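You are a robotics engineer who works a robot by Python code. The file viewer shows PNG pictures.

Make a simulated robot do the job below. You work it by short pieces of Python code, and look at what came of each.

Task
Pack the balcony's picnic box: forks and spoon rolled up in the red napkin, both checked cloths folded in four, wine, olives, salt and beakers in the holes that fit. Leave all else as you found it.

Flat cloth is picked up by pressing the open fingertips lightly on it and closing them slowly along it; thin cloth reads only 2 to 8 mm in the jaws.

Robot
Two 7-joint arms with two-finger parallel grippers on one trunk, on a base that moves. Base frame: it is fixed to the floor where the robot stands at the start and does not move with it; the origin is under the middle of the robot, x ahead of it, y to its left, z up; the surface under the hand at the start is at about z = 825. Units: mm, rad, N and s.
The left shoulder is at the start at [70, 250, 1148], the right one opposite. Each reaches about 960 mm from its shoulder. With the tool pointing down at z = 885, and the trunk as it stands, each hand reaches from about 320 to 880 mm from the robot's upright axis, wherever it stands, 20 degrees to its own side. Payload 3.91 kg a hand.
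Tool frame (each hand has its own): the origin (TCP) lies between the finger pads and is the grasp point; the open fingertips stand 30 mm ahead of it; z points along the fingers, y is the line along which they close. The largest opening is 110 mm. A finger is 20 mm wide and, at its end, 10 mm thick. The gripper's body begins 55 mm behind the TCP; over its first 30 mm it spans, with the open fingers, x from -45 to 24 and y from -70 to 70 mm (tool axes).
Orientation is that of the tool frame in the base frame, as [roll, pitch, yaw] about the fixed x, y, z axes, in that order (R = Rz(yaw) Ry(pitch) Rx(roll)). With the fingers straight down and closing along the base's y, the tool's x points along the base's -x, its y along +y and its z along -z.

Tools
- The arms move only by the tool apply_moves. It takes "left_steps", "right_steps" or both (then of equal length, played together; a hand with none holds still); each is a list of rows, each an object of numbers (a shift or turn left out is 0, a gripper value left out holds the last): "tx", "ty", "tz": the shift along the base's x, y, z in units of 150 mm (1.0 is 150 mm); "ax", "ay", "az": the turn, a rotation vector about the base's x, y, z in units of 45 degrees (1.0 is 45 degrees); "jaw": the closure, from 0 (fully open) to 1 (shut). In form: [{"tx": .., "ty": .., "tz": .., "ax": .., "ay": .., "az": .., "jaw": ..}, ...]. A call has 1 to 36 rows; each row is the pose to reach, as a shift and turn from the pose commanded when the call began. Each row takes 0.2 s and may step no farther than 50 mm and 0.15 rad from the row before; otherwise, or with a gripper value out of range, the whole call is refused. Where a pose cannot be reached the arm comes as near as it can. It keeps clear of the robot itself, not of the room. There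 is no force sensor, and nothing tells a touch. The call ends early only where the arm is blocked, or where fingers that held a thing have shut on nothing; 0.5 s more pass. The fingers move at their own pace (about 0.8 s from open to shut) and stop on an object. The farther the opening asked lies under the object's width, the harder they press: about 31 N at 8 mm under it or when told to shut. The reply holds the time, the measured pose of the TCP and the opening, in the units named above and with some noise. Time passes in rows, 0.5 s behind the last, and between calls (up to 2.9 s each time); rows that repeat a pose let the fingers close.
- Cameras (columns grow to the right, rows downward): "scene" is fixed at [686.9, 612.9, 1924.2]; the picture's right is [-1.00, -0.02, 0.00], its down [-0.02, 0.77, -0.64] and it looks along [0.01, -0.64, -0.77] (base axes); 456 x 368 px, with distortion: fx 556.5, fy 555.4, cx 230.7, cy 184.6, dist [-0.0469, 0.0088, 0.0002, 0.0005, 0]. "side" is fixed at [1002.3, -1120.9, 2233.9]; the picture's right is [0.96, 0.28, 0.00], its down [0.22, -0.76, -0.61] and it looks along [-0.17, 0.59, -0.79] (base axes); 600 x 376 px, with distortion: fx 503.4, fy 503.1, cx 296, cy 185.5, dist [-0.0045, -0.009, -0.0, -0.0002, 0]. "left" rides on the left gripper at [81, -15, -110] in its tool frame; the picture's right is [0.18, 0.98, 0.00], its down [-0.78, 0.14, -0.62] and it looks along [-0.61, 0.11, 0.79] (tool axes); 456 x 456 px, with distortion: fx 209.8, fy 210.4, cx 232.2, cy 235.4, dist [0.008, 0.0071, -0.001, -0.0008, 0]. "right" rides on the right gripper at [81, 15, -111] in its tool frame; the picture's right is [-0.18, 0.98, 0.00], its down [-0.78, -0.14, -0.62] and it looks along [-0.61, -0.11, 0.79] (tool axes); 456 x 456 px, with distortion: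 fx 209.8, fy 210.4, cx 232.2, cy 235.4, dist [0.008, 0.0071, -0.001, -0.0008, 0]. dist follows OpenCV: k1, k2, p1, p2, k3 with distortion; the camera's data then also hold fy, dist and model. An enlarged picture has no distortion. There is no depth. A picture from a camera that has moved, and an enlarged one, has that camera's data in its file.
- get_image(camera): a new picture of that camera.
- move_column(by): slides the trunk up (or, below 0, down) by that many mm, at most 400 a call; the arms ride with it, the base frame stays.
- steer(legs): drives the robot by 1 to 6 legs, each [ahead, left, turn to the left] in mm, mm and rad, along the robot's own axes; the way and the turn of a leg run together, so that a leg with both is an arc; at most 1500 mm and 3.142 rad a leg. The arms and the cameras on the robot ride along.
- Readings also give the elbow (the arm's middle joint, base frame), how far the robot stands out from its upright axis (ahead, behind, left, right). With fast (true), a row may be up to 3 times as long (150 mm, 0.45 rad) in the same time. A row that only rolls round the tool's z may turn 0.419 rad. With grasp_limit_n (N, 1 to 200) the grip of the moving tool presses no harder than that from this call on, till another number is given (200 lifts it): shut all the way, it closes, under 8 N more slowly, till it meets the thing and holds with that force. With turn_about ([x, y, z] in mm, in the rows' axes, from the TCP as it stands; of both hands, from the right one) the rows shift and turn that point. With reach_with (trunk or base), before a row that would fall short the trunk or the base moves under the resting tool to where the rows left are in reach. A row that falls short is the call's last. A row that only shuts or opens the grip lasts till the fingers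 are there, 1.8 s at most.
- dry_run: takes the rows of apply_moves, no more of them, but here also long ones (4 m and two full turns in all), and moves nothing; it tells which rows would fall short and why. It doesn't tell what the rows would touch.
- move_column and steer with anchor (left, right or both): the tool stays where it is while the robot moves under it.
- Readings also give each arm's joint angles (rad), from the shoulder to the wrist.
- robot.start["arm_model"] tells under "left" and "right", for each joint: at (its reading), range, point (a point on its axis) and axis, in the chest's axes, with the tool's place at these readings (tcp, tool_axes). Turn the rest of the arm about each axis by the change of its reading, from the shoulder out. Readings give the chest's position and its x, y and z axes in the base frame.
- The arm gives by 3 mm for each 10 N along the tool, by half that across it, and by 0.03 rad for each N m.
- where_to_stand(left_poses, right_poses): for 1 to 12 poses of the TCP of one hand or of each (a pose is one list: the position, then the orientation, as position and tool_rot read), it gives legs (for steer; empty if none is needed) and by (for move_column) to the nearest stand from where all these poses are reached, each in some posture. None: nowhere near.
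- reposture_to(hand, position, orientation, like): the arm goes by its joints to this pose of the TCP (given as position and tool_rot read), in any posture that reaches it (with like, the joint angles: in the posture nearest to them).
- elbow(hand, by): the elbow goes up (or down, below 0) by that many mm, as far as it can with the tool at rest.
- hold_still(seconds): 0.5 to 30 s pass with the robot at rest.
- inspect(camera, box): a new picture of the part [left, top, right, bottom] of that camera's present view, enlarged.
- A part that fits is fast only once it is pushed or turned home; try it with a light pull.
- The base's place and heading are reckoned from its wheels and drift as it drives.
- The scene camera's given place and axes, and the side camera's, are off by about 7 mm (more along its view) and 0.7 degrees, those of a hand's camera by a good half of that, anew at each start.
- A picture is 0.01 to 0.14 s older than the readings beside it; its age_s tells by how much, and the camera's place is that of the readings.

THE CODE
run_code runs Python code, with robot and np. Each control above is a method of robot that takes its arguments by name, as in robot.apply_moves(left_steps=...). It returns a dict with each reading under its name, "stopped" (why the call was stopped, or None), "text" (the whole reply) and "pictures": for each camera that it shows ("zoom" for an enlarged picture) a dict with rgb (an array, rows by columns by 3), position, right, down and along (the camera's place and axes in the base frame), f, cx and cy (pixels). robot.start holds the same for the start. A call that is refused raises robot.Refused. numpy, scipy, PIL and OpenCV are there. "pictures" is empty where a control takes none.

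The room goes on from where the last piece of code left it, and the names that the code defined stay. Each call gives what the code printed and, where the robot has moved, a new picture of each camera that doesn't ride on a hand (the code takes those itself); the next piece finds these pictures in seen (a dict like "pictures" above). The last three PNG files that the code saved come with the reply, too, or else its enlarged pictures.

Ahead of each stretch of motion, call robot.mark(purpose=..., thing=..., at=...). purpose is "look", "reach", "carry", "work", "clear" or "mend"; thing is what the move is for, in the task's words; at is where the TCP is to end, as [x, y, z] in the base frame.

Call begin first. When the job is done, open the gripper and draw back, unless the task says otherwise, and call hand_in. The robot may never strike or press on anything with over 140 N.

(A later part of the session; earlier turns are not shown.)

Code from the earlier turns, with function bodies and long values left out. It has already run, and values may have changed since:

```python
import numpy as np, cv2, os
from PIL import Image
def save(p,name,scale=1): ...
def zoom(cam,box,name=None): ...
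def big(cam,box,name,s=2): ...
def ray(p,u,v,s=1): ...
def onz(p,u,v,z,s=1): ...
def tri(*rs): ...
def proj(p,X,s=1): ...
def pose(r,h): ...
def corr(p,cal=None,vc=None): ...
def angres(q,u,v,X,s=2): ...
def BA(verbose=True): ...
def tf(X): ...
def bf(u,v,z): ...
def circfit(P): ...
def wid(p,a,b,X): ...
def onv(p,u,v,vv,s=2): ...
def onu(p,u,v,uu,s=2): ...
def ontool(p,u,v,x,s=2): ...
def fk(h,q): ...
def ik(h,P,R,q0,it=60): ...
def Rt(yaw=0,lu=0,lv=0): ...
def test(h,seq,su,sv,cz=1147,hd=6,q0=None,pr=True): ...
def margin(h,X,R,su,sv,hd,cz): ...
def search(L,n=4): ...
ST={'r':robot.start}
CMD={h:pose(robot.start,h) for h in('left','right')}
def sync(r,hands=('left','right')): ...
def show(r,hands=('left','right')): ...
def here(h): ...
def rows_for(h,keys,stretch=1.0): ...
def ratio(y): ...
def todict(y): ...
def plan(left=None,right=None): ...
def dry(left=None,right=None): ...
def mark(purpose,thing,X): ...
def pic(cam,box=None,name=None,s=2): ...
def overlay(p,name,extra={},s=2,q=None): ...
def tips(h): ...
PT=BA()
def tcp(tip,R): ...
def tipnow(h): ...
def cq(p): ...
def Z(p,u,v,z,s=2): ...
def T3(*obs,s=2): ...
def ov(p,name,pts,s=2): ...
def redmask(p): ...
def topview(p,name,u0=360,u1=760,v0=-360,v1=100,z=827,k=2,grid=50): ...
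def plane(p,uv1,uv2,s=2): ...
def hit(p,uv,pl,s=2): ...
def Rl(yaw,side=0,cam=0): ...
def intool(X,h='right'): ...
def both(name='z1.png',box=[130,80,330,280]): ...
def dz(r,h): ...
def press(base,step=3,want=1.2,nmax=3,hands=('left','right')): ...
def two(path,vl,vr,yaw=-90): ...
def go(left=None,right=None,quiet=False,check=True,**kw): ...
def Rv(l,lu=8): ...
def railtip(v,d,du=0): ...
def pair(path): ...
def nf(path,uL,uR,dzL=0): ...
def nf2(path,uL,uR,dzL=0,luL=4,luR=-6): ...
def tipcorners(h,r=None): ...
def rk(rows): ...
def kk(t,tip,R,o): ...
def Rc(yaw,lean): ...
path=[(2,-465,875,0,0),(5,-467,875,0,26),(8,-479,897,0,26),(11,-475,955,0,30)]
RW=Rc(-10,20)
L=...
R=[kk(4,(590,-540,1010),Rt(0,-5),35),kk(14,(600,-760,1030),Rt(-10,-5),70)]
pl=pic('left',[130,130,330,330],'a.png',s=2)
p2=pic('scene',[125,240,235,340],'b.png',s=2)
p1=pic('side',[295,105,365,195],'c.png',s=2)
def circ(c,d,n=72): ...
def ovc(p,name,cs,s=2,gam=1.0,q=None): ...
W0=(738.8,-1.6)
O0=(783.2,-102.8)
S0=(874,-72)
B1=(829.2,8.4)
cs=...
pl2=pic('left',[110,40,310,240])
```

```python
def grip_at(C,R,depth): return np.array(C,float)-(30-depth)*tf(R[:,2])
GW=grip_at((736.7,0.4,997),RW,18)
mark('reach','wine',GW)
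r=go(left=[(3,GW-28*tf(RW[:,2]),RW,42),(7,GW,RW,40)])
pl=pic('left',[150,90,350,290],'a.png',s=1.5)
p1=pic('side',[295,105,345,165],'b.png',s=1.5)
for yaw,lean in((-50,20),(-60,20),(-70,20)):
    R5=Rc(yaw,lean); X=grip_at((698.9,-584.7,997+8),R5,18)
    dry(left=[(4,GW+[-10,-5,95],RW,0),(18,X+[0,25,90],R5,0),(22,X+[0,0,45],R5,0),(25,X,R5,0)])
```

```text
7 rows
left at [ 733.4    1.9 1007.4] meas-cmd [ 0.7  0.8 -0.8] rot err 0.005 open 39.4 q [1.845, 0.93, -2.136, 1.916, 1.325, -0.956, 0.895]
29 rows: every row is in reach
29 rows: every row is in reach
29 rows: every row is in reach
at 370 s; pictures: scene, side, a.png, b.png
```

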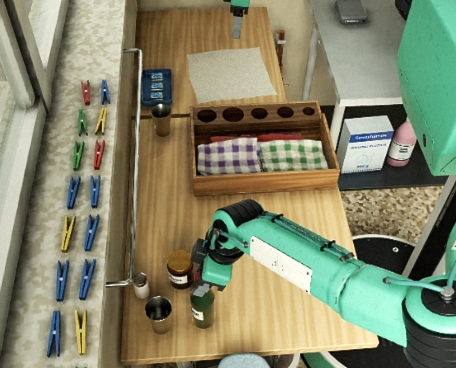

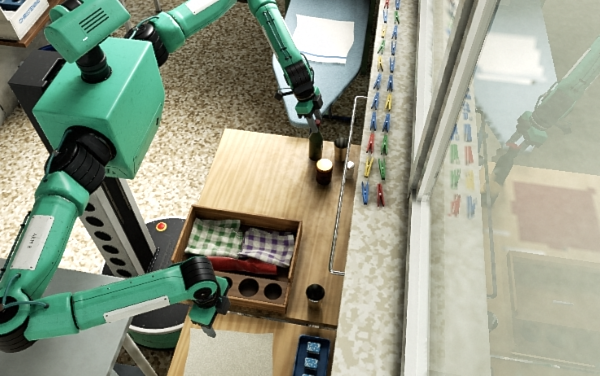

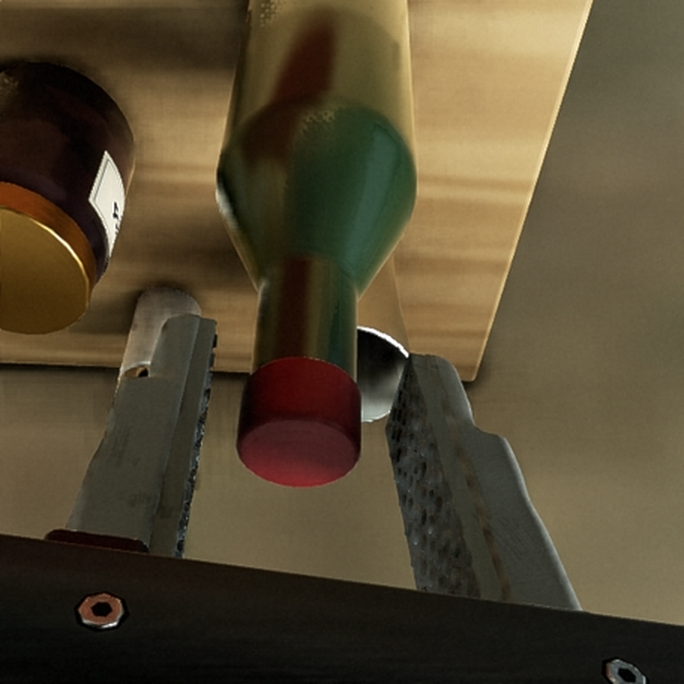

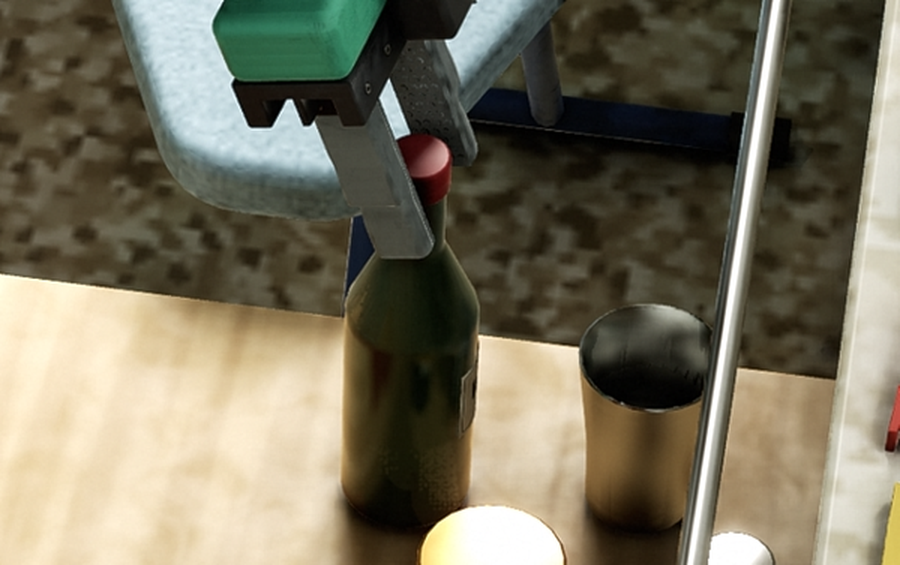

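```python
r=go(left=[(1,None,None,0)])
print(r['left_opening'])
assert 19<r['left_opening']<27
R5=Rc(-55,20); X5=grip_at((697.5,-583,997+8),R5,18)
mark('carry','wine',X5+[0,0,55])
r=go(left=[(3,GW+[-6,-2,40],RW,0),(7,GW+[-35,-70,108],Rc(-16,20),0),(18,X5+[-5,110,108],Rc(-48,20),0),(22,X5+[0,12,88],R5,0),(26,X5+[0,0,55],R5,0)])
pl=pic('left',[130,30,330,230],'a.png',s=2)
p1=pic('side',[245,235,305,315],'b.png',s=2)
p2=pic('scene',[175,60,245,150],'c.png',s=2)
```

```text
1 rows
left at [ 733.5    1.4 1007.4] meas-cmd [ 0.9  0.2 -0.8] rot err 0.007 open 23.7 q [1.845, 0.929, -2.135, 1.915, 1.325, -0.958, 0.895]
23.7
26 rows
left at [ 696.1 -580.  1070.4] meas-cmd [ 1.  -0.4 -0.8] rot err 0.005 open 23.4 q [1.717, -0.3, -1.805, 1.129, 1.655, -1.072, 0.49]
at 376 s; pictures: scene, side, a.png, b.png, c.png
```

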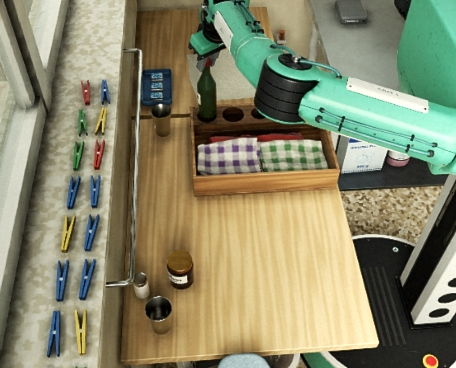

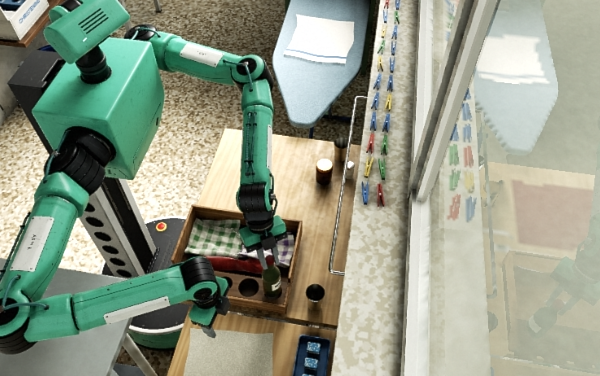

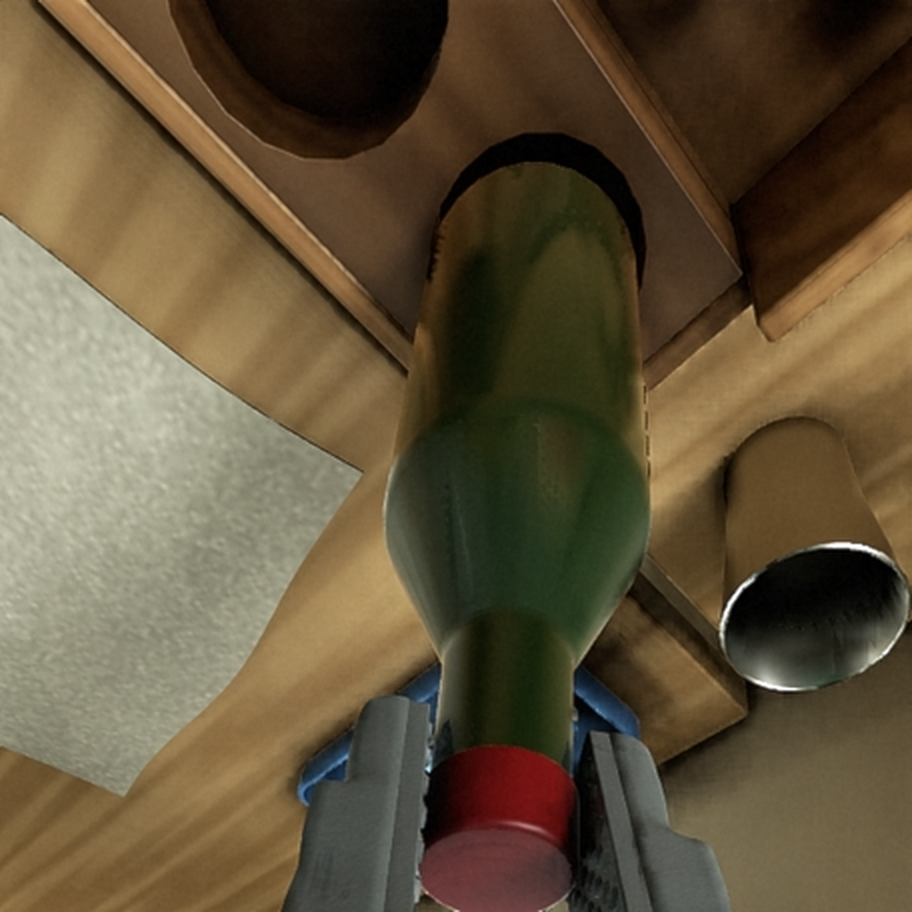

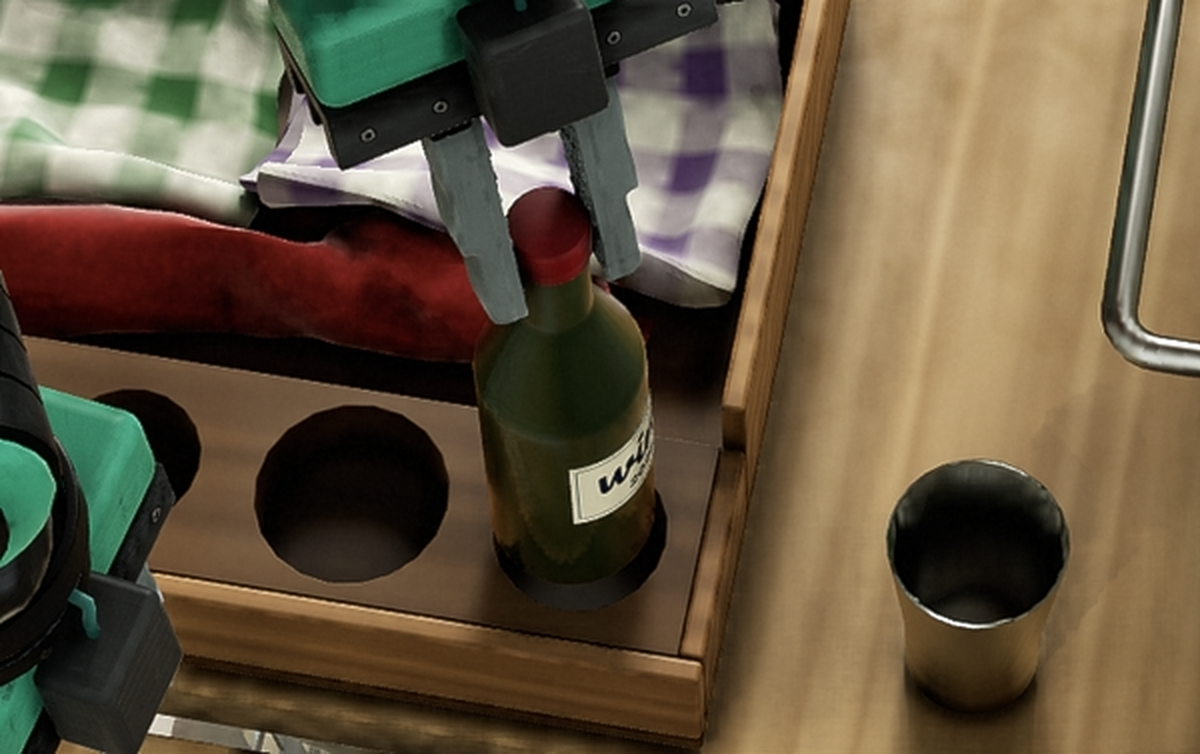

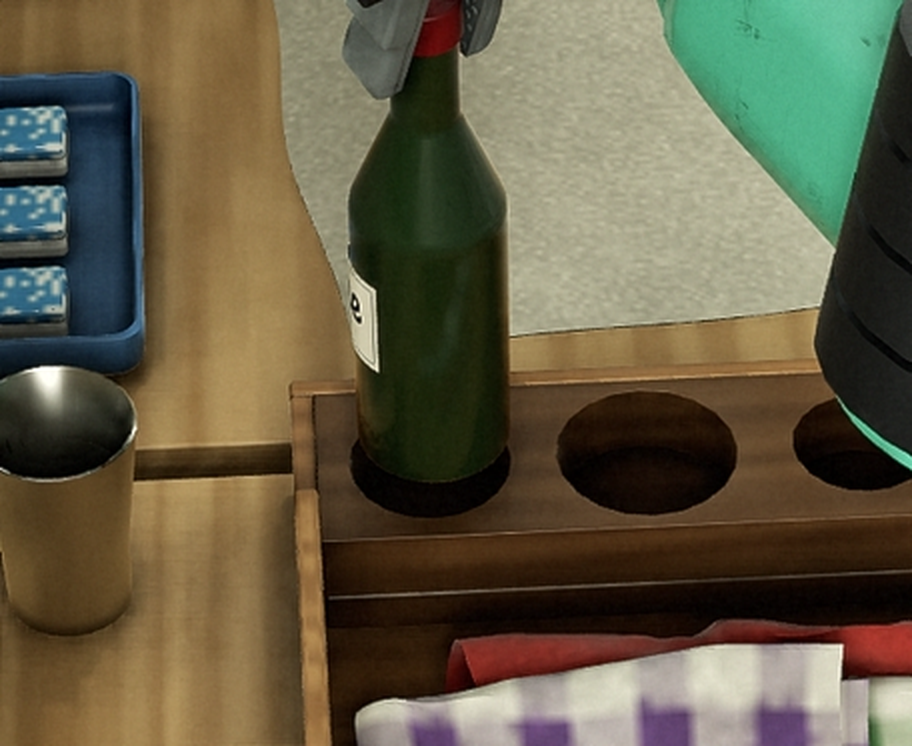

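```python
from scipy.optimize import least_squares
def fitc(views,c0,d0,free=(0,1,2),s=2):
    """views: list of (pic, [(x,y),...]); fits a level circle (u,v,z,d)"""
    x0=np.r_[c0,d0].astype(float); free=list(free)
    def res(y):
        x=x0.copy(); x[free]=y; out=[]
        for p,pts in views:
            for px,py in pts:
                X=Z(p,px,py,x[2],s); out.append(np.hypot(X[0]-x[0],X[1]-x[1])-x[3]/2)
        return np.array(out)
    so=least_squares(res,x0[free]); x=x0.copy(); x[free]=so.x
    return np.round(x,2),round(float(np.sqrt(np.mean(so.fun**2))),2)
hs=[(495,548),(510,580),(545,603),(585,610),(625,596),(655,567),(666,530),(660,500)]
hc=[(350,468),(362,495),(395,512),(430,517),(470,511),(500,492),(511,462)]
bs=[(497,540),(520,567),(548,581),(575,584),(610,575),(640,550),(654,520)]
bc=[(360,450),(380,470),(410,481),(435,483),(470,475),(497,458),(509,435)]
H,e=fitc([(p1,hs),(p2,hc)],(699,-584.7,875),53.8,(0,1,2,3)); print('hole',H,e)
Bt,e=fitc([(p1,bs),(p2,bc)],(699,-584.7,888),50,(0,1,2,3)); print('bottom',Bt,e)
print('bottom d fixed',fitc([(p1,bs),(p2,bc)],(699,-584.7,888),50.3,(0,1,2)))
hh=[(440,215),(455,178),(480,152),(520,134),(562,134),(600,152),(628,183),(643,220),(646,255)]
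bh=[(443,218),(465,188),(495,168),(530,161),(570,167),(603,190),(628,222),(638,255)]
print('hand hole',fitc([(pl,hh)],(699,-584.7,875),53.8,(0,1,3)),'bottle',fitc([(pl,bh)],(699,-584.7,Bt[2]),50.3,(0,1,3)))
cs=[(H[:3],H[3]),(Bt[:3],Bt[3],(255,255,0)),((Bt[0],Bt[1],Bt[2]+104),50.5,(255,255,0)),((Bt[0],Bt[1],Bt[2]+178),24,(255,255,0))]
ovc(p1,'b.png',cs,gam=0.6); ovc(p2,'c.png',cs,gam=0.6);
```

```text
hole [ 698.8 -584.7  875.2   54. ] 0.3
bottom [ 697.7 -584.7  889.5   50.9] 0.3
bottom d fixed (array([ 697.7, -584.8,  889.1,   50.3]), 0.33)
hand hole (array([ 701. , -583.6,  875. ,   53.6]), 0.22) bottle (array([ 700. , -584.4,  889.5,   52. ]), 0.16)
at 376 s; pictures: b.png, c.png
```

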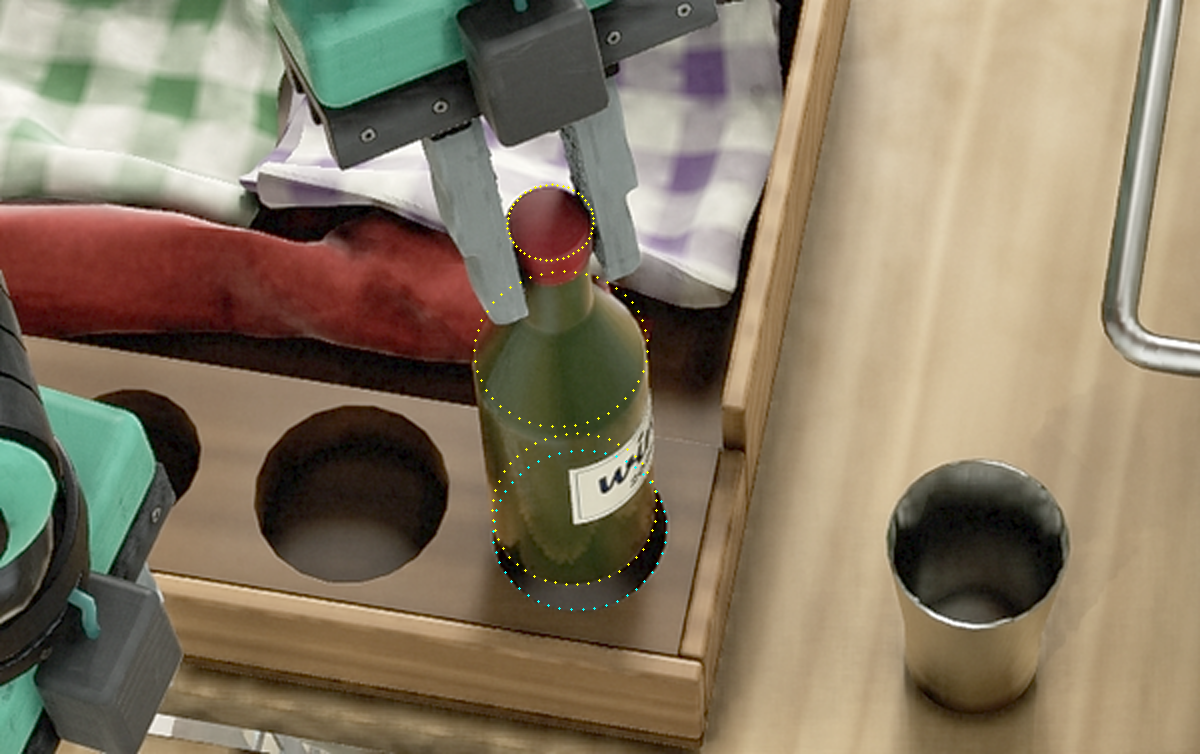

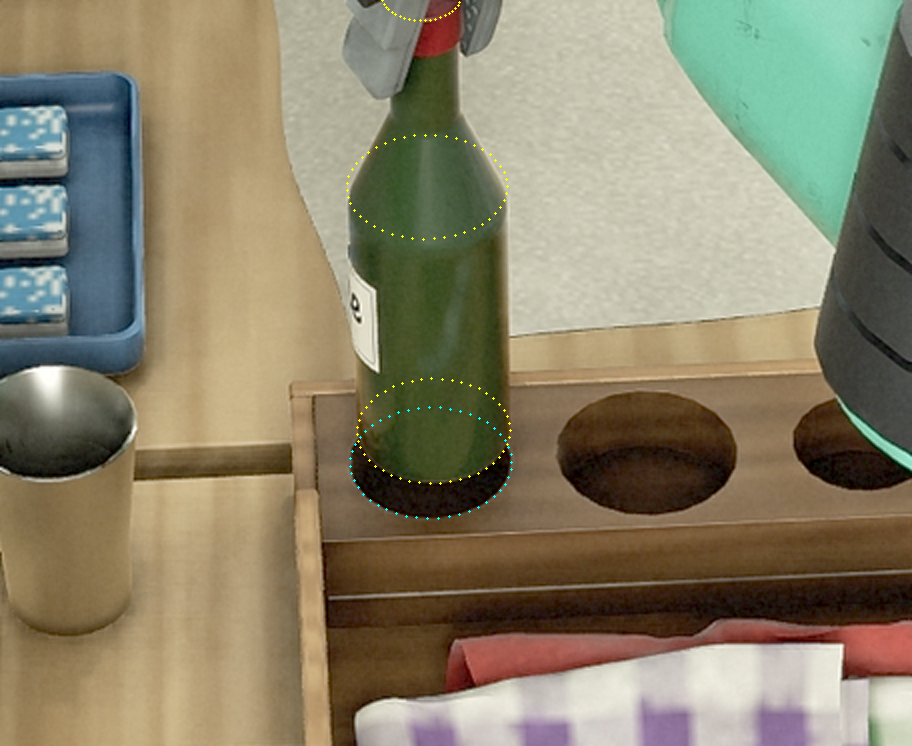

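```python
P0=here('left')+[1.1,0,0]; r0=ST['r']; base=dz(r0,'left')
mark('carry','wine',P0-[0,0,56.5])
r=go(left=[(2,P0-[0,0,7],None,0),(6,P0-[0,0,24],None,0)])
print('give',dz(r,'left')-base)
if dz(r,'left')-base<1.8:
    r=go(left=[(4,P0-[0,0,51],None,0),(6,P0-[0,0,57],None,0)]); print('give',dz(r,'left')-base)
p1=pic('side',[245,235,305,315],'b.png',s=1.5)
p2=pic('scene',[175,60,245,150],'c.png',s=1.5)
```

```text
6 rows
left at [ 696.7 -579.3 1047.2] meas-cmd [ 0.5  0.4 -0. ] rot err 0.005 open 23.4 q [1.689, -0.307, -1.838, 1.124, 1.639, -1.04, 0.497]
give 0.8000000000001819
6 rows
left at [ 696.7 -579.8 1029. ] meas-cmd [ 0.4 -0.1 14.8] rot err 0.014 open 23.4 q [1.651, -0.309, -1.85, 1.115, 1.6, -1.009, 0.497]
clock: 379.6
left_position: [753.8, -501.4, 1029.7]
left_tool_rot: [3.141, 0.363, 2.283]
left_opening: 23.4
left_joint angles: [1.651, -0.309, -1.85, 1.115, 1.6, -1.009, 0.497]
left_elbow: [588.0, -108.1, 1291.0]
right_position: [675.7, -693.0, 1063.2]
right_tool_rot: [3.126, 0.084, 3.07]
right_opening: 70.4
right_joint angles: [2.025, 1.471, -2.087, 2.009, -1.604, 1.419, -2.438]
right_elbow: [347.0, -893.0, 1283.0]
left joints allow a turn about the tool's z of: [3.491, -2.443]
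trunk travel left (down, up): [-702.0, 238.0]
robot x, y, heading: [159.0, -263.1, 0.101]
stands out: [620.0, 290.0, 320.0, 720.0]
chest position: [158.8, -264.9, 1266.4]
chest axes: [[0.9948, 0.1015, -0.0013], [-0.1015, 0.9948, 0.0016], [0.0015, -0.0015, 1.0]]
Traceback (most recent call last):
  File "code145", line 7, in <module>
    r=go(left=[(4,P0-[0,0,51],None,0),(6,P0-[0,0,57],None,0)]); print('give',dz(r,'left')-base)
  File "code57", line 11, in go
    if k and np.linalg.norm(pose(r,h)[0]-CMD[h][0])>12: print(r['text']); raise RuntimeError('fell short '+h)
                                                                          ^^^^^^^^^^^^^^^^^^^^^^^^^^^^^^^^^^^
RuntimeError: fell short left
at 380 s; pictures: scene, side
```

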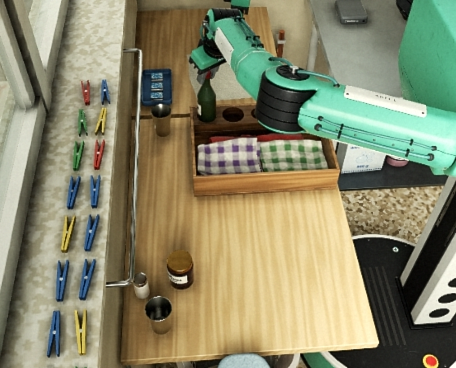

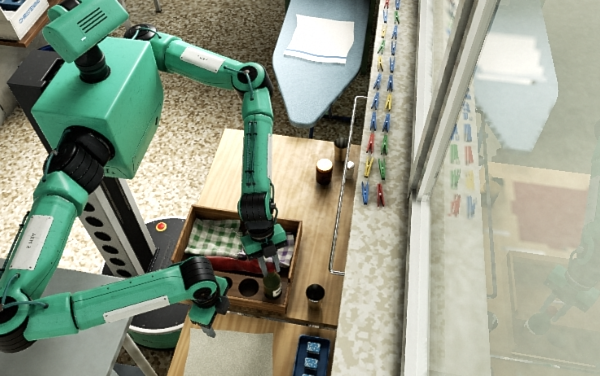

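```python
r=go(left=[(2,P0-[0,0,42],None,0)]); print('give',dz(r,'left')-base)
p1=pic('side',[245,235,305,315]); ovc(p1,'b.png',[(H[:3],H[3]),((698.8,-584.7,848+178),24,(255,255,0)),((625.6,-584.4,875),60.6),((625.6,-584.4,848),60.6,(255,0,255))],gam=0.55)
p2=pic('scene',[175,60,245,150]); ovc(p2,'c.png',[(H[:3],H[3]),((698.8,-584.7,848+178),24,(255,255,0)),((625.6,-584.4,875),60.6),((625.6,-584.4,848),60.6,(255,0,255))],gam=0.55)
pl=pic('left',[90,0,310,220]); ovc(pl,'a.png',[],gam=0.55);
```

```text
2 rows
left at [ 696.7 -579.6 1029.1] meas-cmd [ 0.4  0.1 -0.1] rot err 0.003 open 23.4 q [1.663, -0.309, -1.859, 1.122, 1.62, -1.009, 0.504]
give 0.7000000000000455
at 380 s; pictures: scene, side, b.png, c.png, a.png
```

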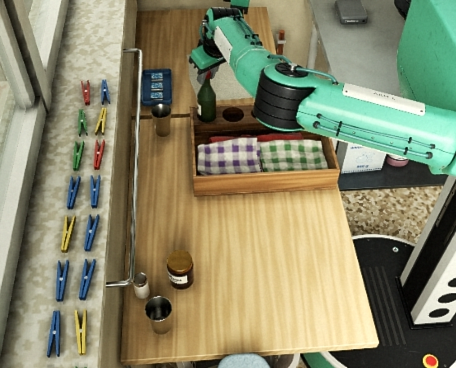

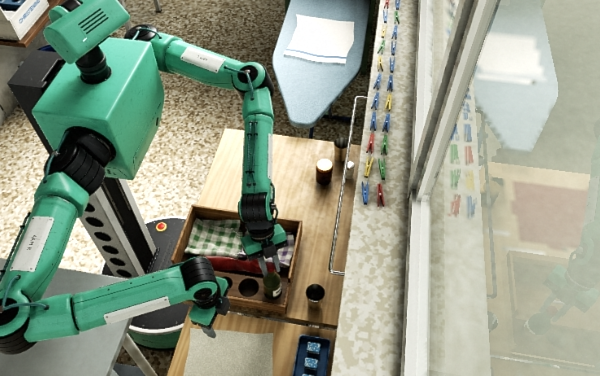

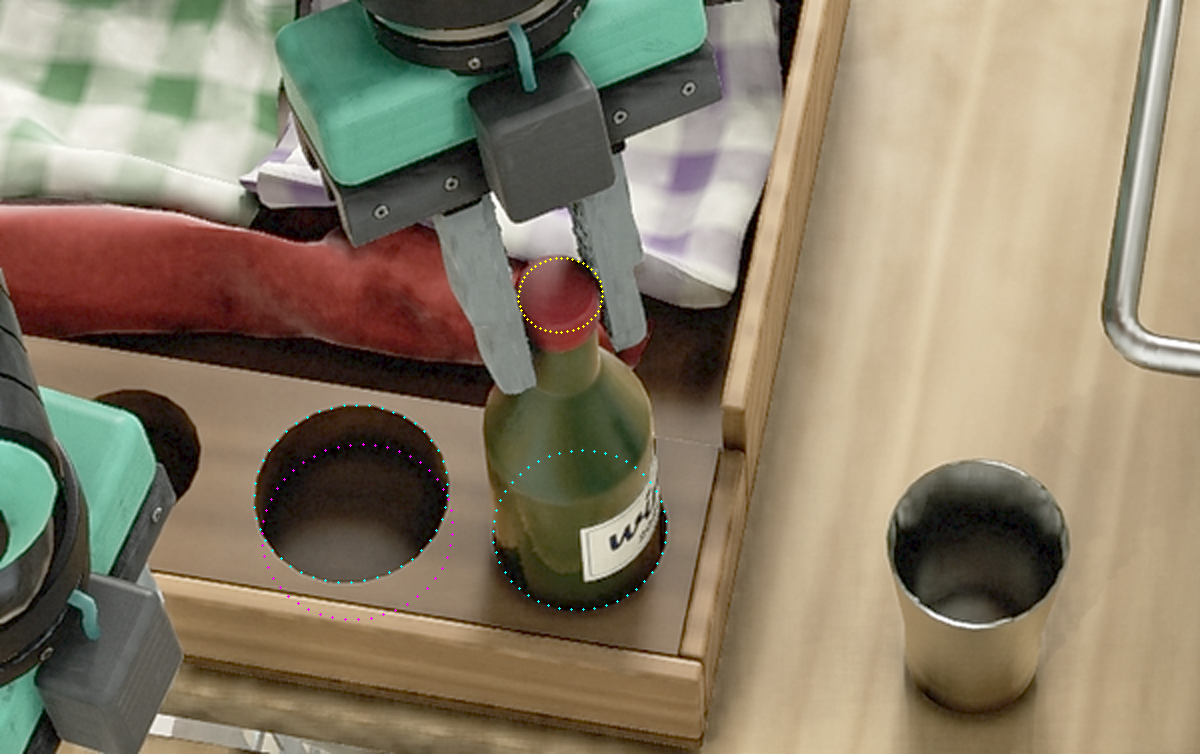

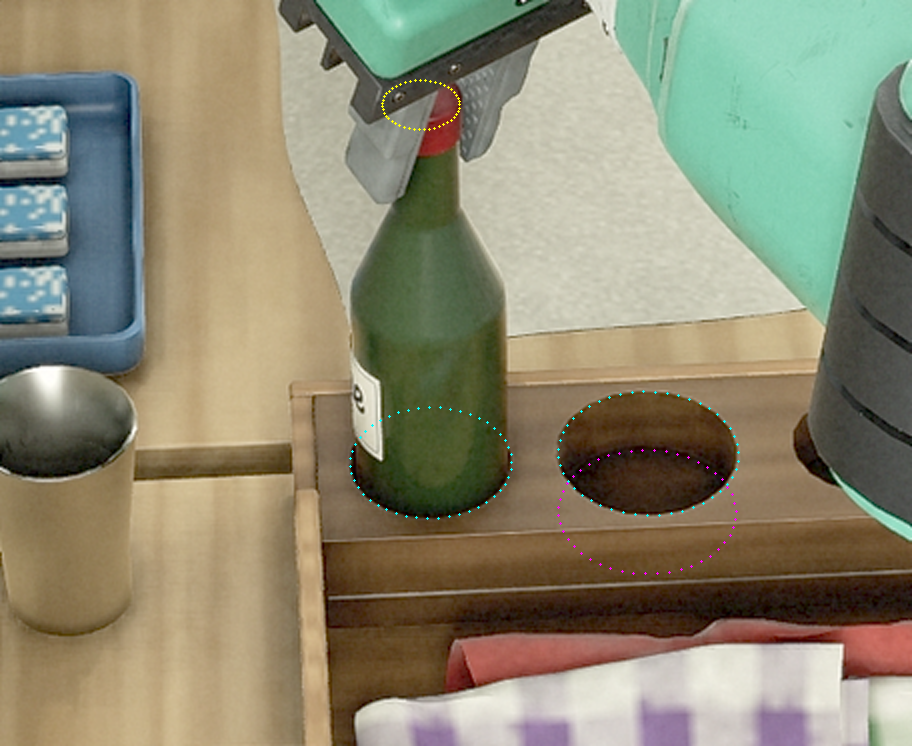

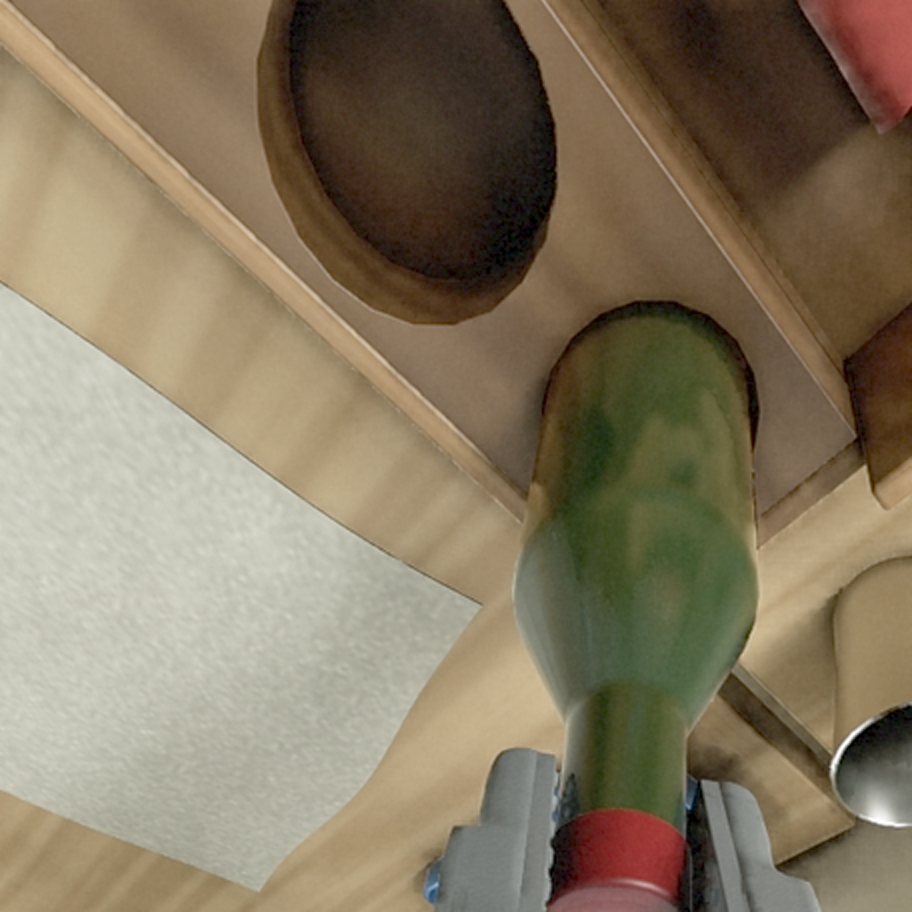

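```python
P=here('left'); z5=tf(R5[:,2])
RO=Rc(-10,20); GO=grip_at((781.5,-100.3,880),RO,15); zo=tf(RO[:,2])
mark('clear','wine',P-50*z5)
r=go(left=[(1,None,None,44)])
mark('reach','olives',GO-62*zo)
r=go(left=[(4,P-52*z5,R5,50),(9,P+[-15,130,60],Rc(-48,20),70),(19,GO-62*zo+[-8,-45,22],Rc(-15,20),80),(22,GO-62*zo,RO,80)])
pl=pic('left',[130,90,330,290]); ovc(pl,'a.png',[((*O0,905),54),((*O0,826),57.5),((*O0,888),57.5),((871.7,-74.3,886.5),28),((871.7,-74.3,826),31),((*B1,903.5),55)])
p1=pic('side',[160,190,330,320],'b.png',s=2)
for yaw in(-25,-35):
    R4=Rc(yaw,20); X=grip_at((625.6,-584.4,880+23),R4,15)
    dry(left=[(2,GO,RO,0),(6,GO+[-15,-20,90],RO,0),(18,X+[0,70,80],R4,0),(22,X+[0,0,40],R4,0),(25,X,R4,0)])
```

```text
1 rows
left at [ 696.9 -579.6 1029.2] meas-cmd [ 0.6  0.  -0. ] rot err 0.003 open 44.5 q [1.662, -0.309, -1.857, 1.119, 1.621, -1.011, 0.499]
22 rows
left at [755.9 -95.7 951.9] meas-cmd [ 0.3  0.  -0.4] rot err 0.003 open 80.3 q [1.737, 0.653, -2.155, 1.799, 1.236, -0.887, 1.131]
25 rows: every row is in reach
25 rows: every row is in reach
at 386 s; pictures: scene, side, a.png, b.png
```

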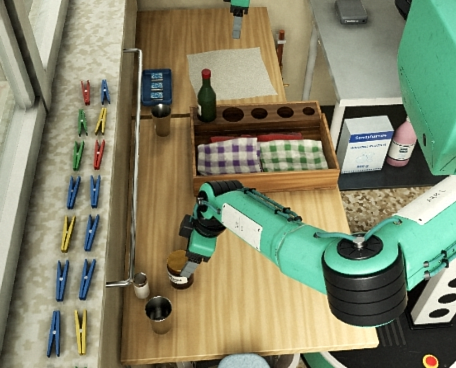

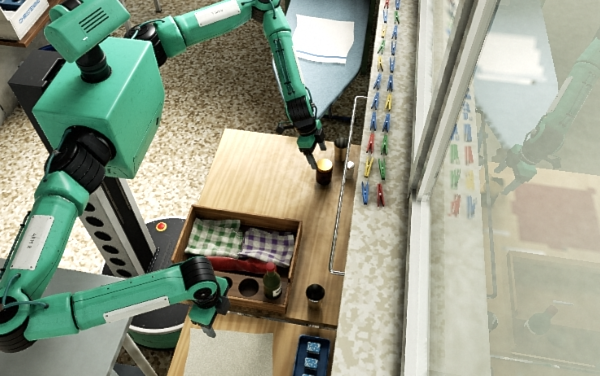

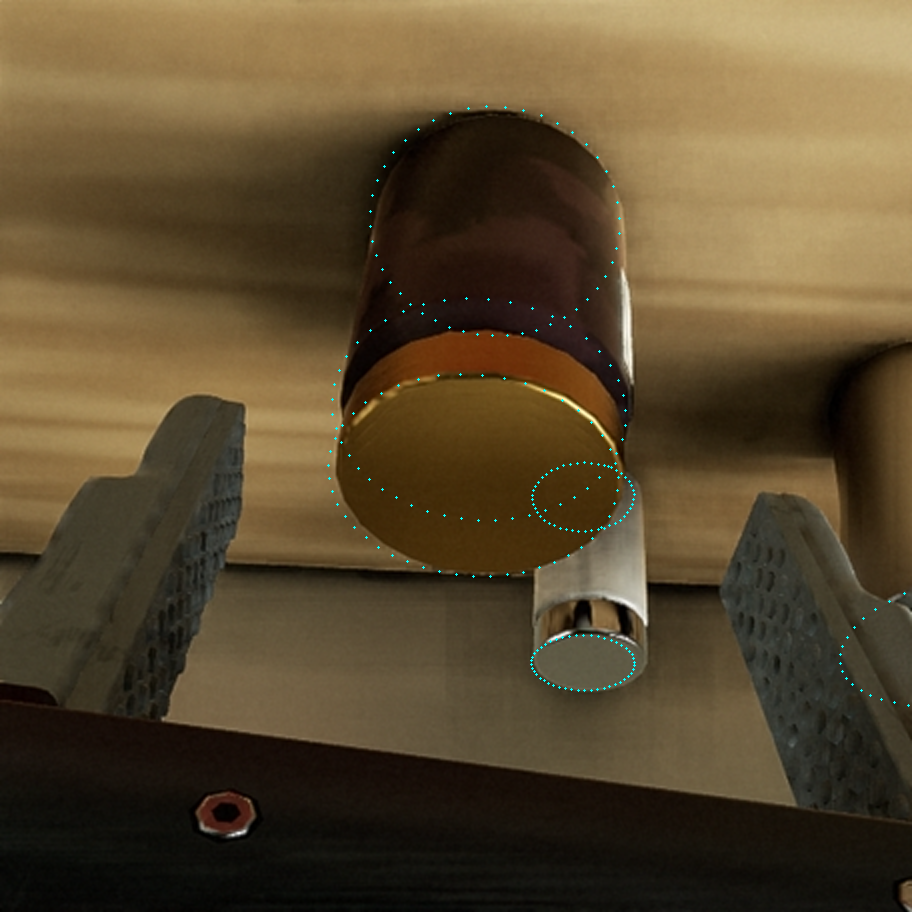

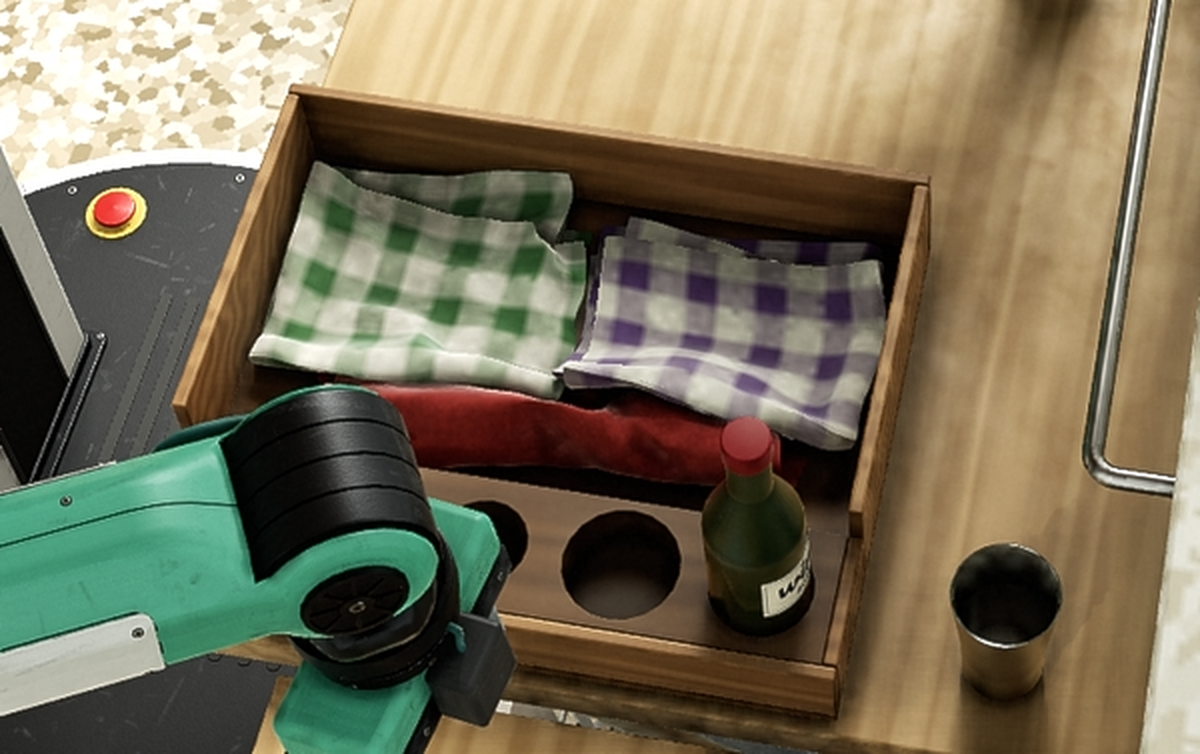

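```python
GO=grip_at((782.5,-101.2,880),RO,15)
mark('reach','olives',GO)
r=go(left=[(6,GO,RO,74)])
r=go(left=[(1,None,None,0)])
assert 52<r['left_opening']<61
R4=Rc(-28,20); X4=grip_at((625.0,-583.0,880+22.5),R4,15)
mark('carry','olives',X4+[0,0,39])
r=go(left=[(3,GO+[-8,-4,42],RO,0),(7,GO+[-55,-90,104],Rc(-13,20),0),(15,X4+[5,120,82],Rc(-25,20),0),(19,X4+[0,12,66],R4,0),(22,X4+[0,0,39],R4,0)],
     right=[kk(12,(690,-860,1030),Rt(-10,-8),75)])
pl=pic('left',[130,60,330,260]); ovc(pl,'a.png',[],gam=0.6)
p1=pic('side',[220,245,280,315]); ovc(p1,'b.png',[],gam=0.6)
p2=pic('scene',[200,75,270,145]); ovc(p2,'c.png',[],gam=0.6);
```

```text
6 rows
left at [ 777.8 -100.8  893.6] meas-cmd [ 0.3 -0.5 -0.4] rot err 0.006 open 74.2 q [1.621, 0.583, -2.164, 1.656, 1.196, -0.815, 1.119]
1 rows
left at [ 778.  -100.6  893.8] meas-cmd [ 0.6 -0.2 -0.2] rot err 0.004 open 56.3 q [1.621, 0.585, -2.164, 1.66, 1.183, -0.812, 1.126]
22 rows
left at [ 621.  -580.8  954.8] meas-cmd [ 0.6 -0.2 -0.7] rot err 0.007 open 56.3 q [1.546, -0.368, -1.904, 1.274, 1.292, -1.122, 1.286]
right at [ 686.6 -859.8 1059.8] meas-cmd [0.7 0.2 0.1] rot err 0.004 open 73.6 q [2.009, 1.351, -2.124, 1.6, -1.511, 1.306, -2.749]
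at 395 s; pictures: scene, side, a.png, b.png, c.png
```

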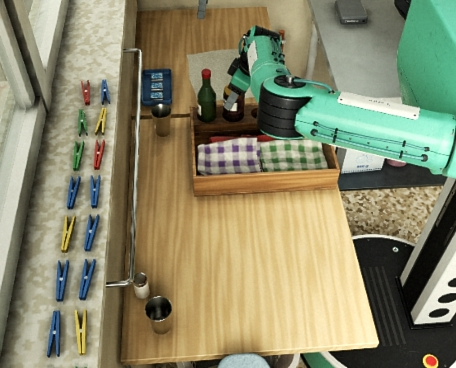

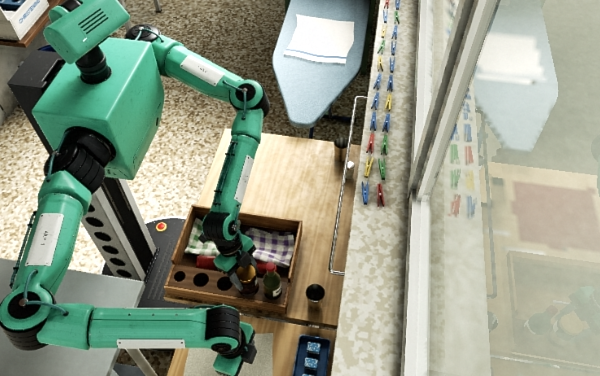

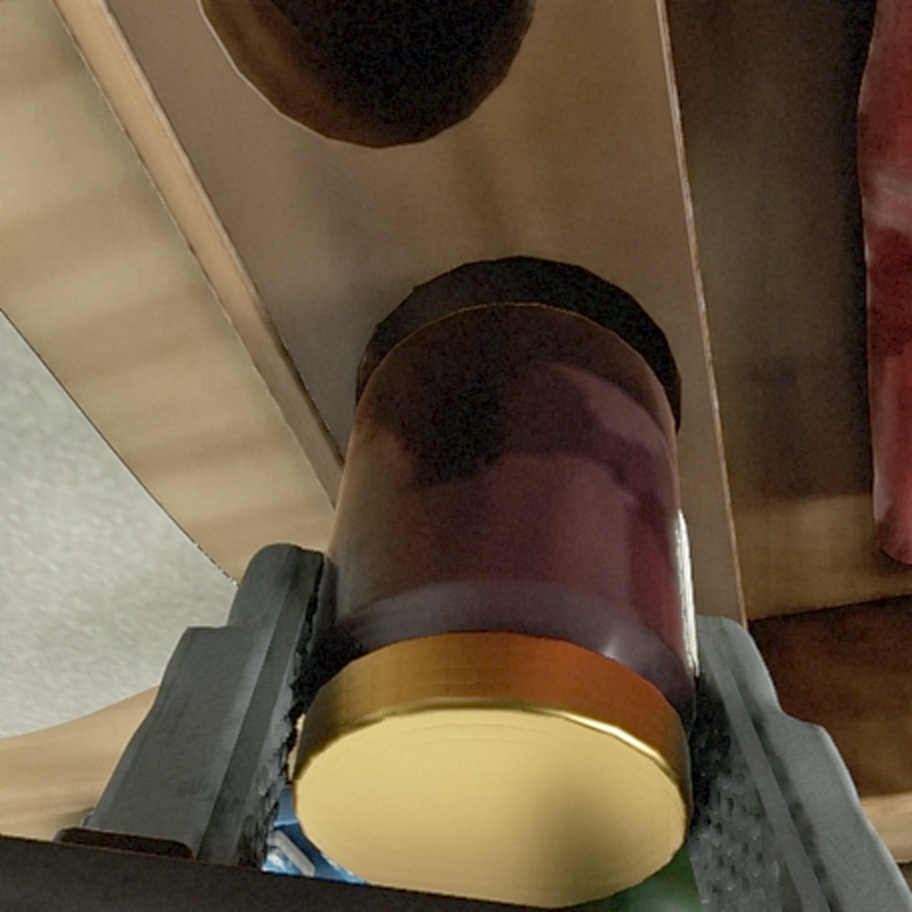

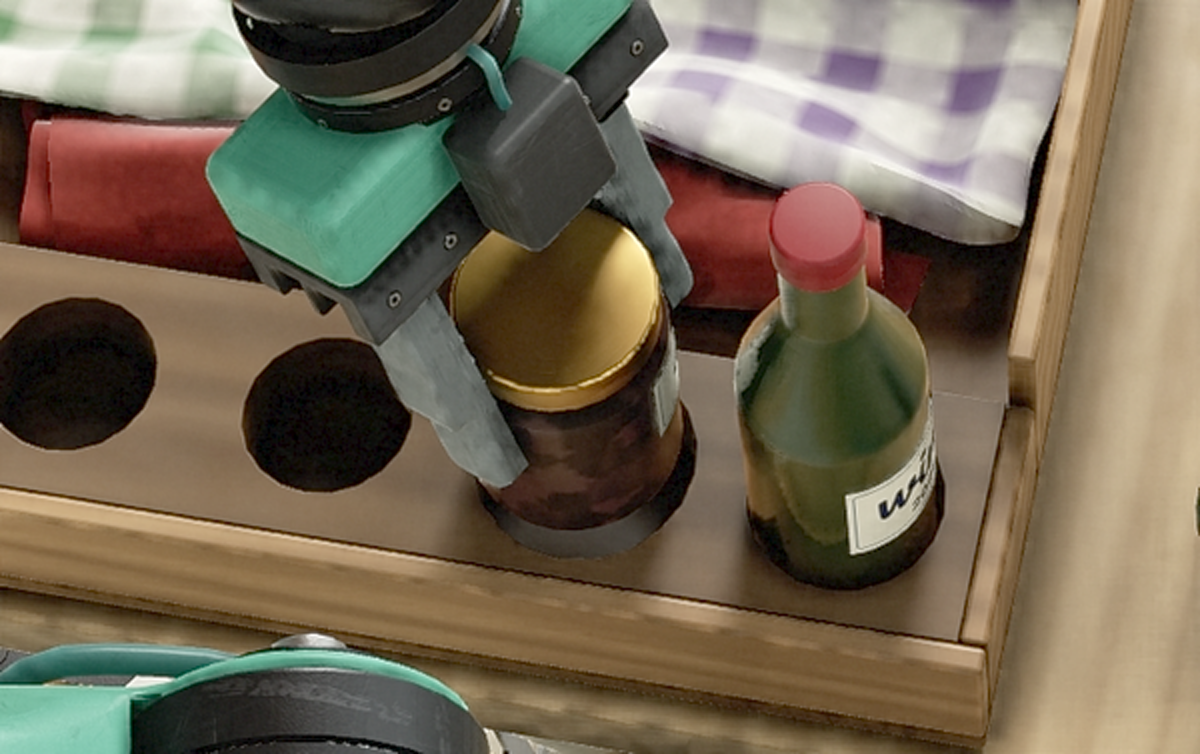

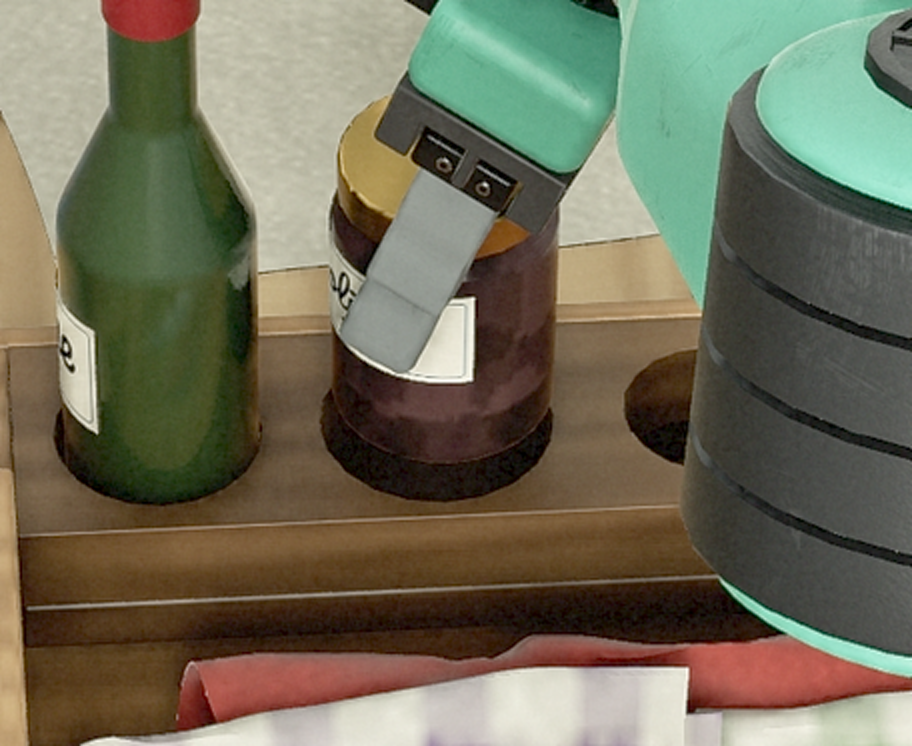

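```python
hs=[(479,490),(493,522),(525,547),(565,558),(612,555),(655,535),(685,500),(697,455),(690,418)]
hc=[(321,420),(330,452),(360,481),(400,496),(440,500),(485,494),(525,475),(548,445),(552,420)]
bs=[(484,485),(505,512),(540,527),(575,530),(615,522),(650,500),(675,468),(684,435)]
bc=[(333,400),(350,430),(385,452),(420,462),(455,463),(495,455),(530,432),(548,405)]
H,e=fitc([(p1,hs),(p2,hc)],(625.6,-584.5,875),60.6,(0,1,2,3)); print('hole',H,e)
Bt,e=fitc([(p1,bs),(p2,bc)],(625.6,-584.5,888),57,(0,1,2,3)); print('bottom',Bt,e)
hh=[(356,390),(378,325),(415,288),(465,263),(520,256),(578,265),(632,295),(668,338),(682,385),(680,425)]
bh=[(358,398),(385,352),(425,323),(470,306),(515,302),(565,311),(620,338),(660,385),(676,425)]
print('hand hole',fitc([(pl,hh)],(625.6,-584.5,875),60.6,(0,1,3)),'jar',fitc([(pl,bh)],(625.6,-584.5,Bt[2]),57,(0,1,3)))
cs=[(H[:3],H[3]),(Bt[:3],Bt[3],(255,255,0)),((Bt[0],Bt[1],Bt[2]+79),54,(255,255,0))]
ovc(p1,'b.png',cs,gam=0.6); ovc(p2,'c.png',cs,gam=0.6);
```

```text
hole [ 626.  -585.   875.1   61. ] 0.27
bottom [ 624.8 -584.3  887.2   57.5] 0.28
hand hole (array([ 627.7, -583.7,  875. ,   60.9]), 0.06) jar (array([ 626.9, -584.1,  887.2,   58.4]), 0.14)
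at 395 s; pictures: b.png, c.png
```

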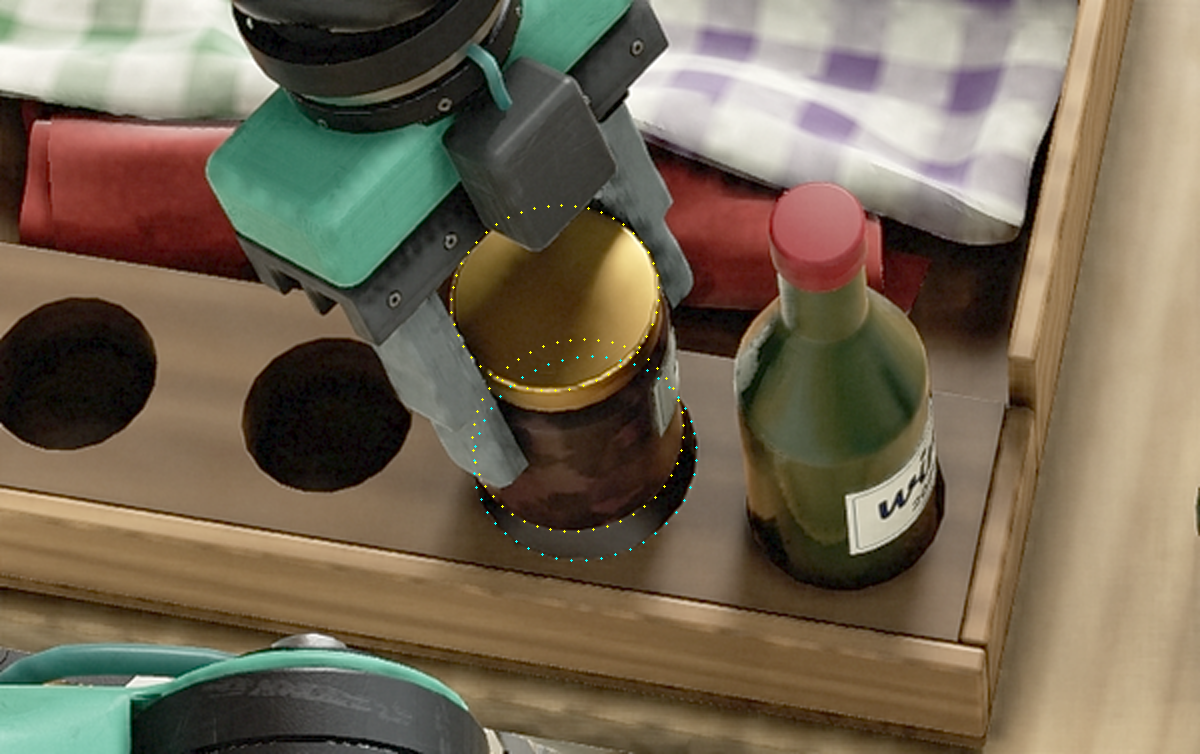

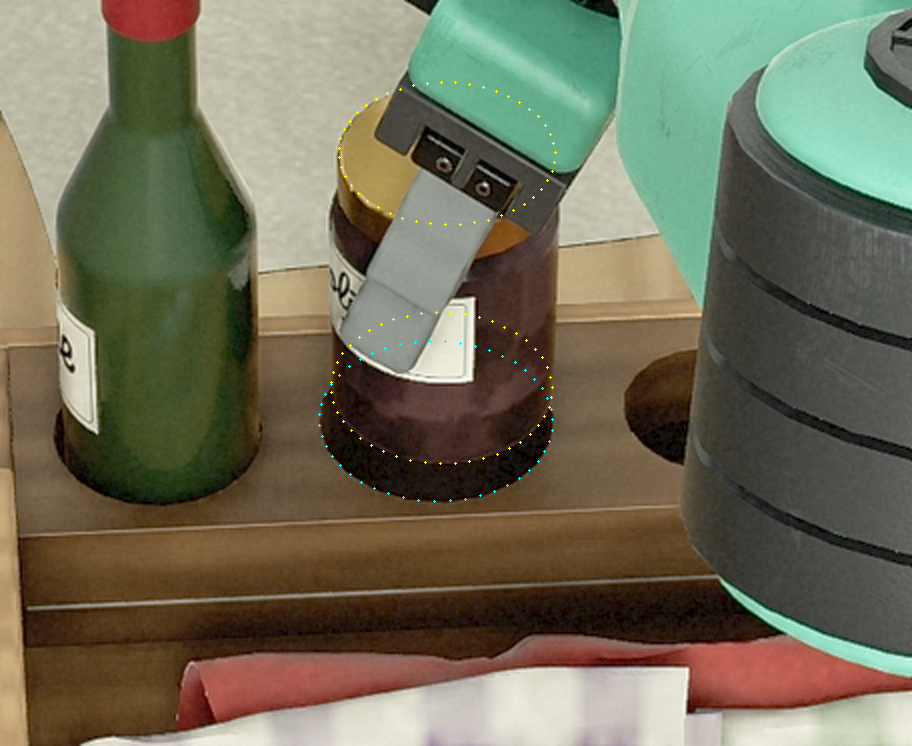

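```python
def insert(h,d,steps,thing):
    P0=here(h)+[d[0],d[1],0]; base=dz(ST['r'],h); mark('carry',thing,P0-[0,0,steps[-1]])
    for i,s in enumerate(steps):
        k_=[(2,P0-[0,0,steps[0]*0.25],None,0),(6,P0-[0,0,s],None,0)] if i==0 else [(3 if s-steps[i-1]>6 else 1,P0-[0,0,s],None,0)]
        r=go(quiet=True,**{h:k_}); g=dz(r,h)-base; print(s,'give',round(g,1),np.round(tf(pose(r,h)[0]-CMD[h][0]),1))
        if g>1.7: break
    return r
r=insert('left',(1.1,-0.4),(19,38,40.5),'olives')
p1=pic('side',[220,245,280,315]); ovc(p1,'b.png',[(H[:3],H[3]),((H[0],H[1],848+79),54,(255,255,0))],gam=0.6)
p2=pic('scene',[200,75,270,145]); ovc(p2,'c.png',[(H[:3],H[3]),((H[0],H[1],848+79),54,(255,255,0))],gam=0.6);
```

```text
19 give -0.5 [ 1.  -0.7 -1.2]
38 give 1.1 [ 0.9 -0.6  0.4]
40.5 give 3.5 [ 0.8 -0.8  2.8]
at 398 s; pictures: scene, side, b.png, c.png
```

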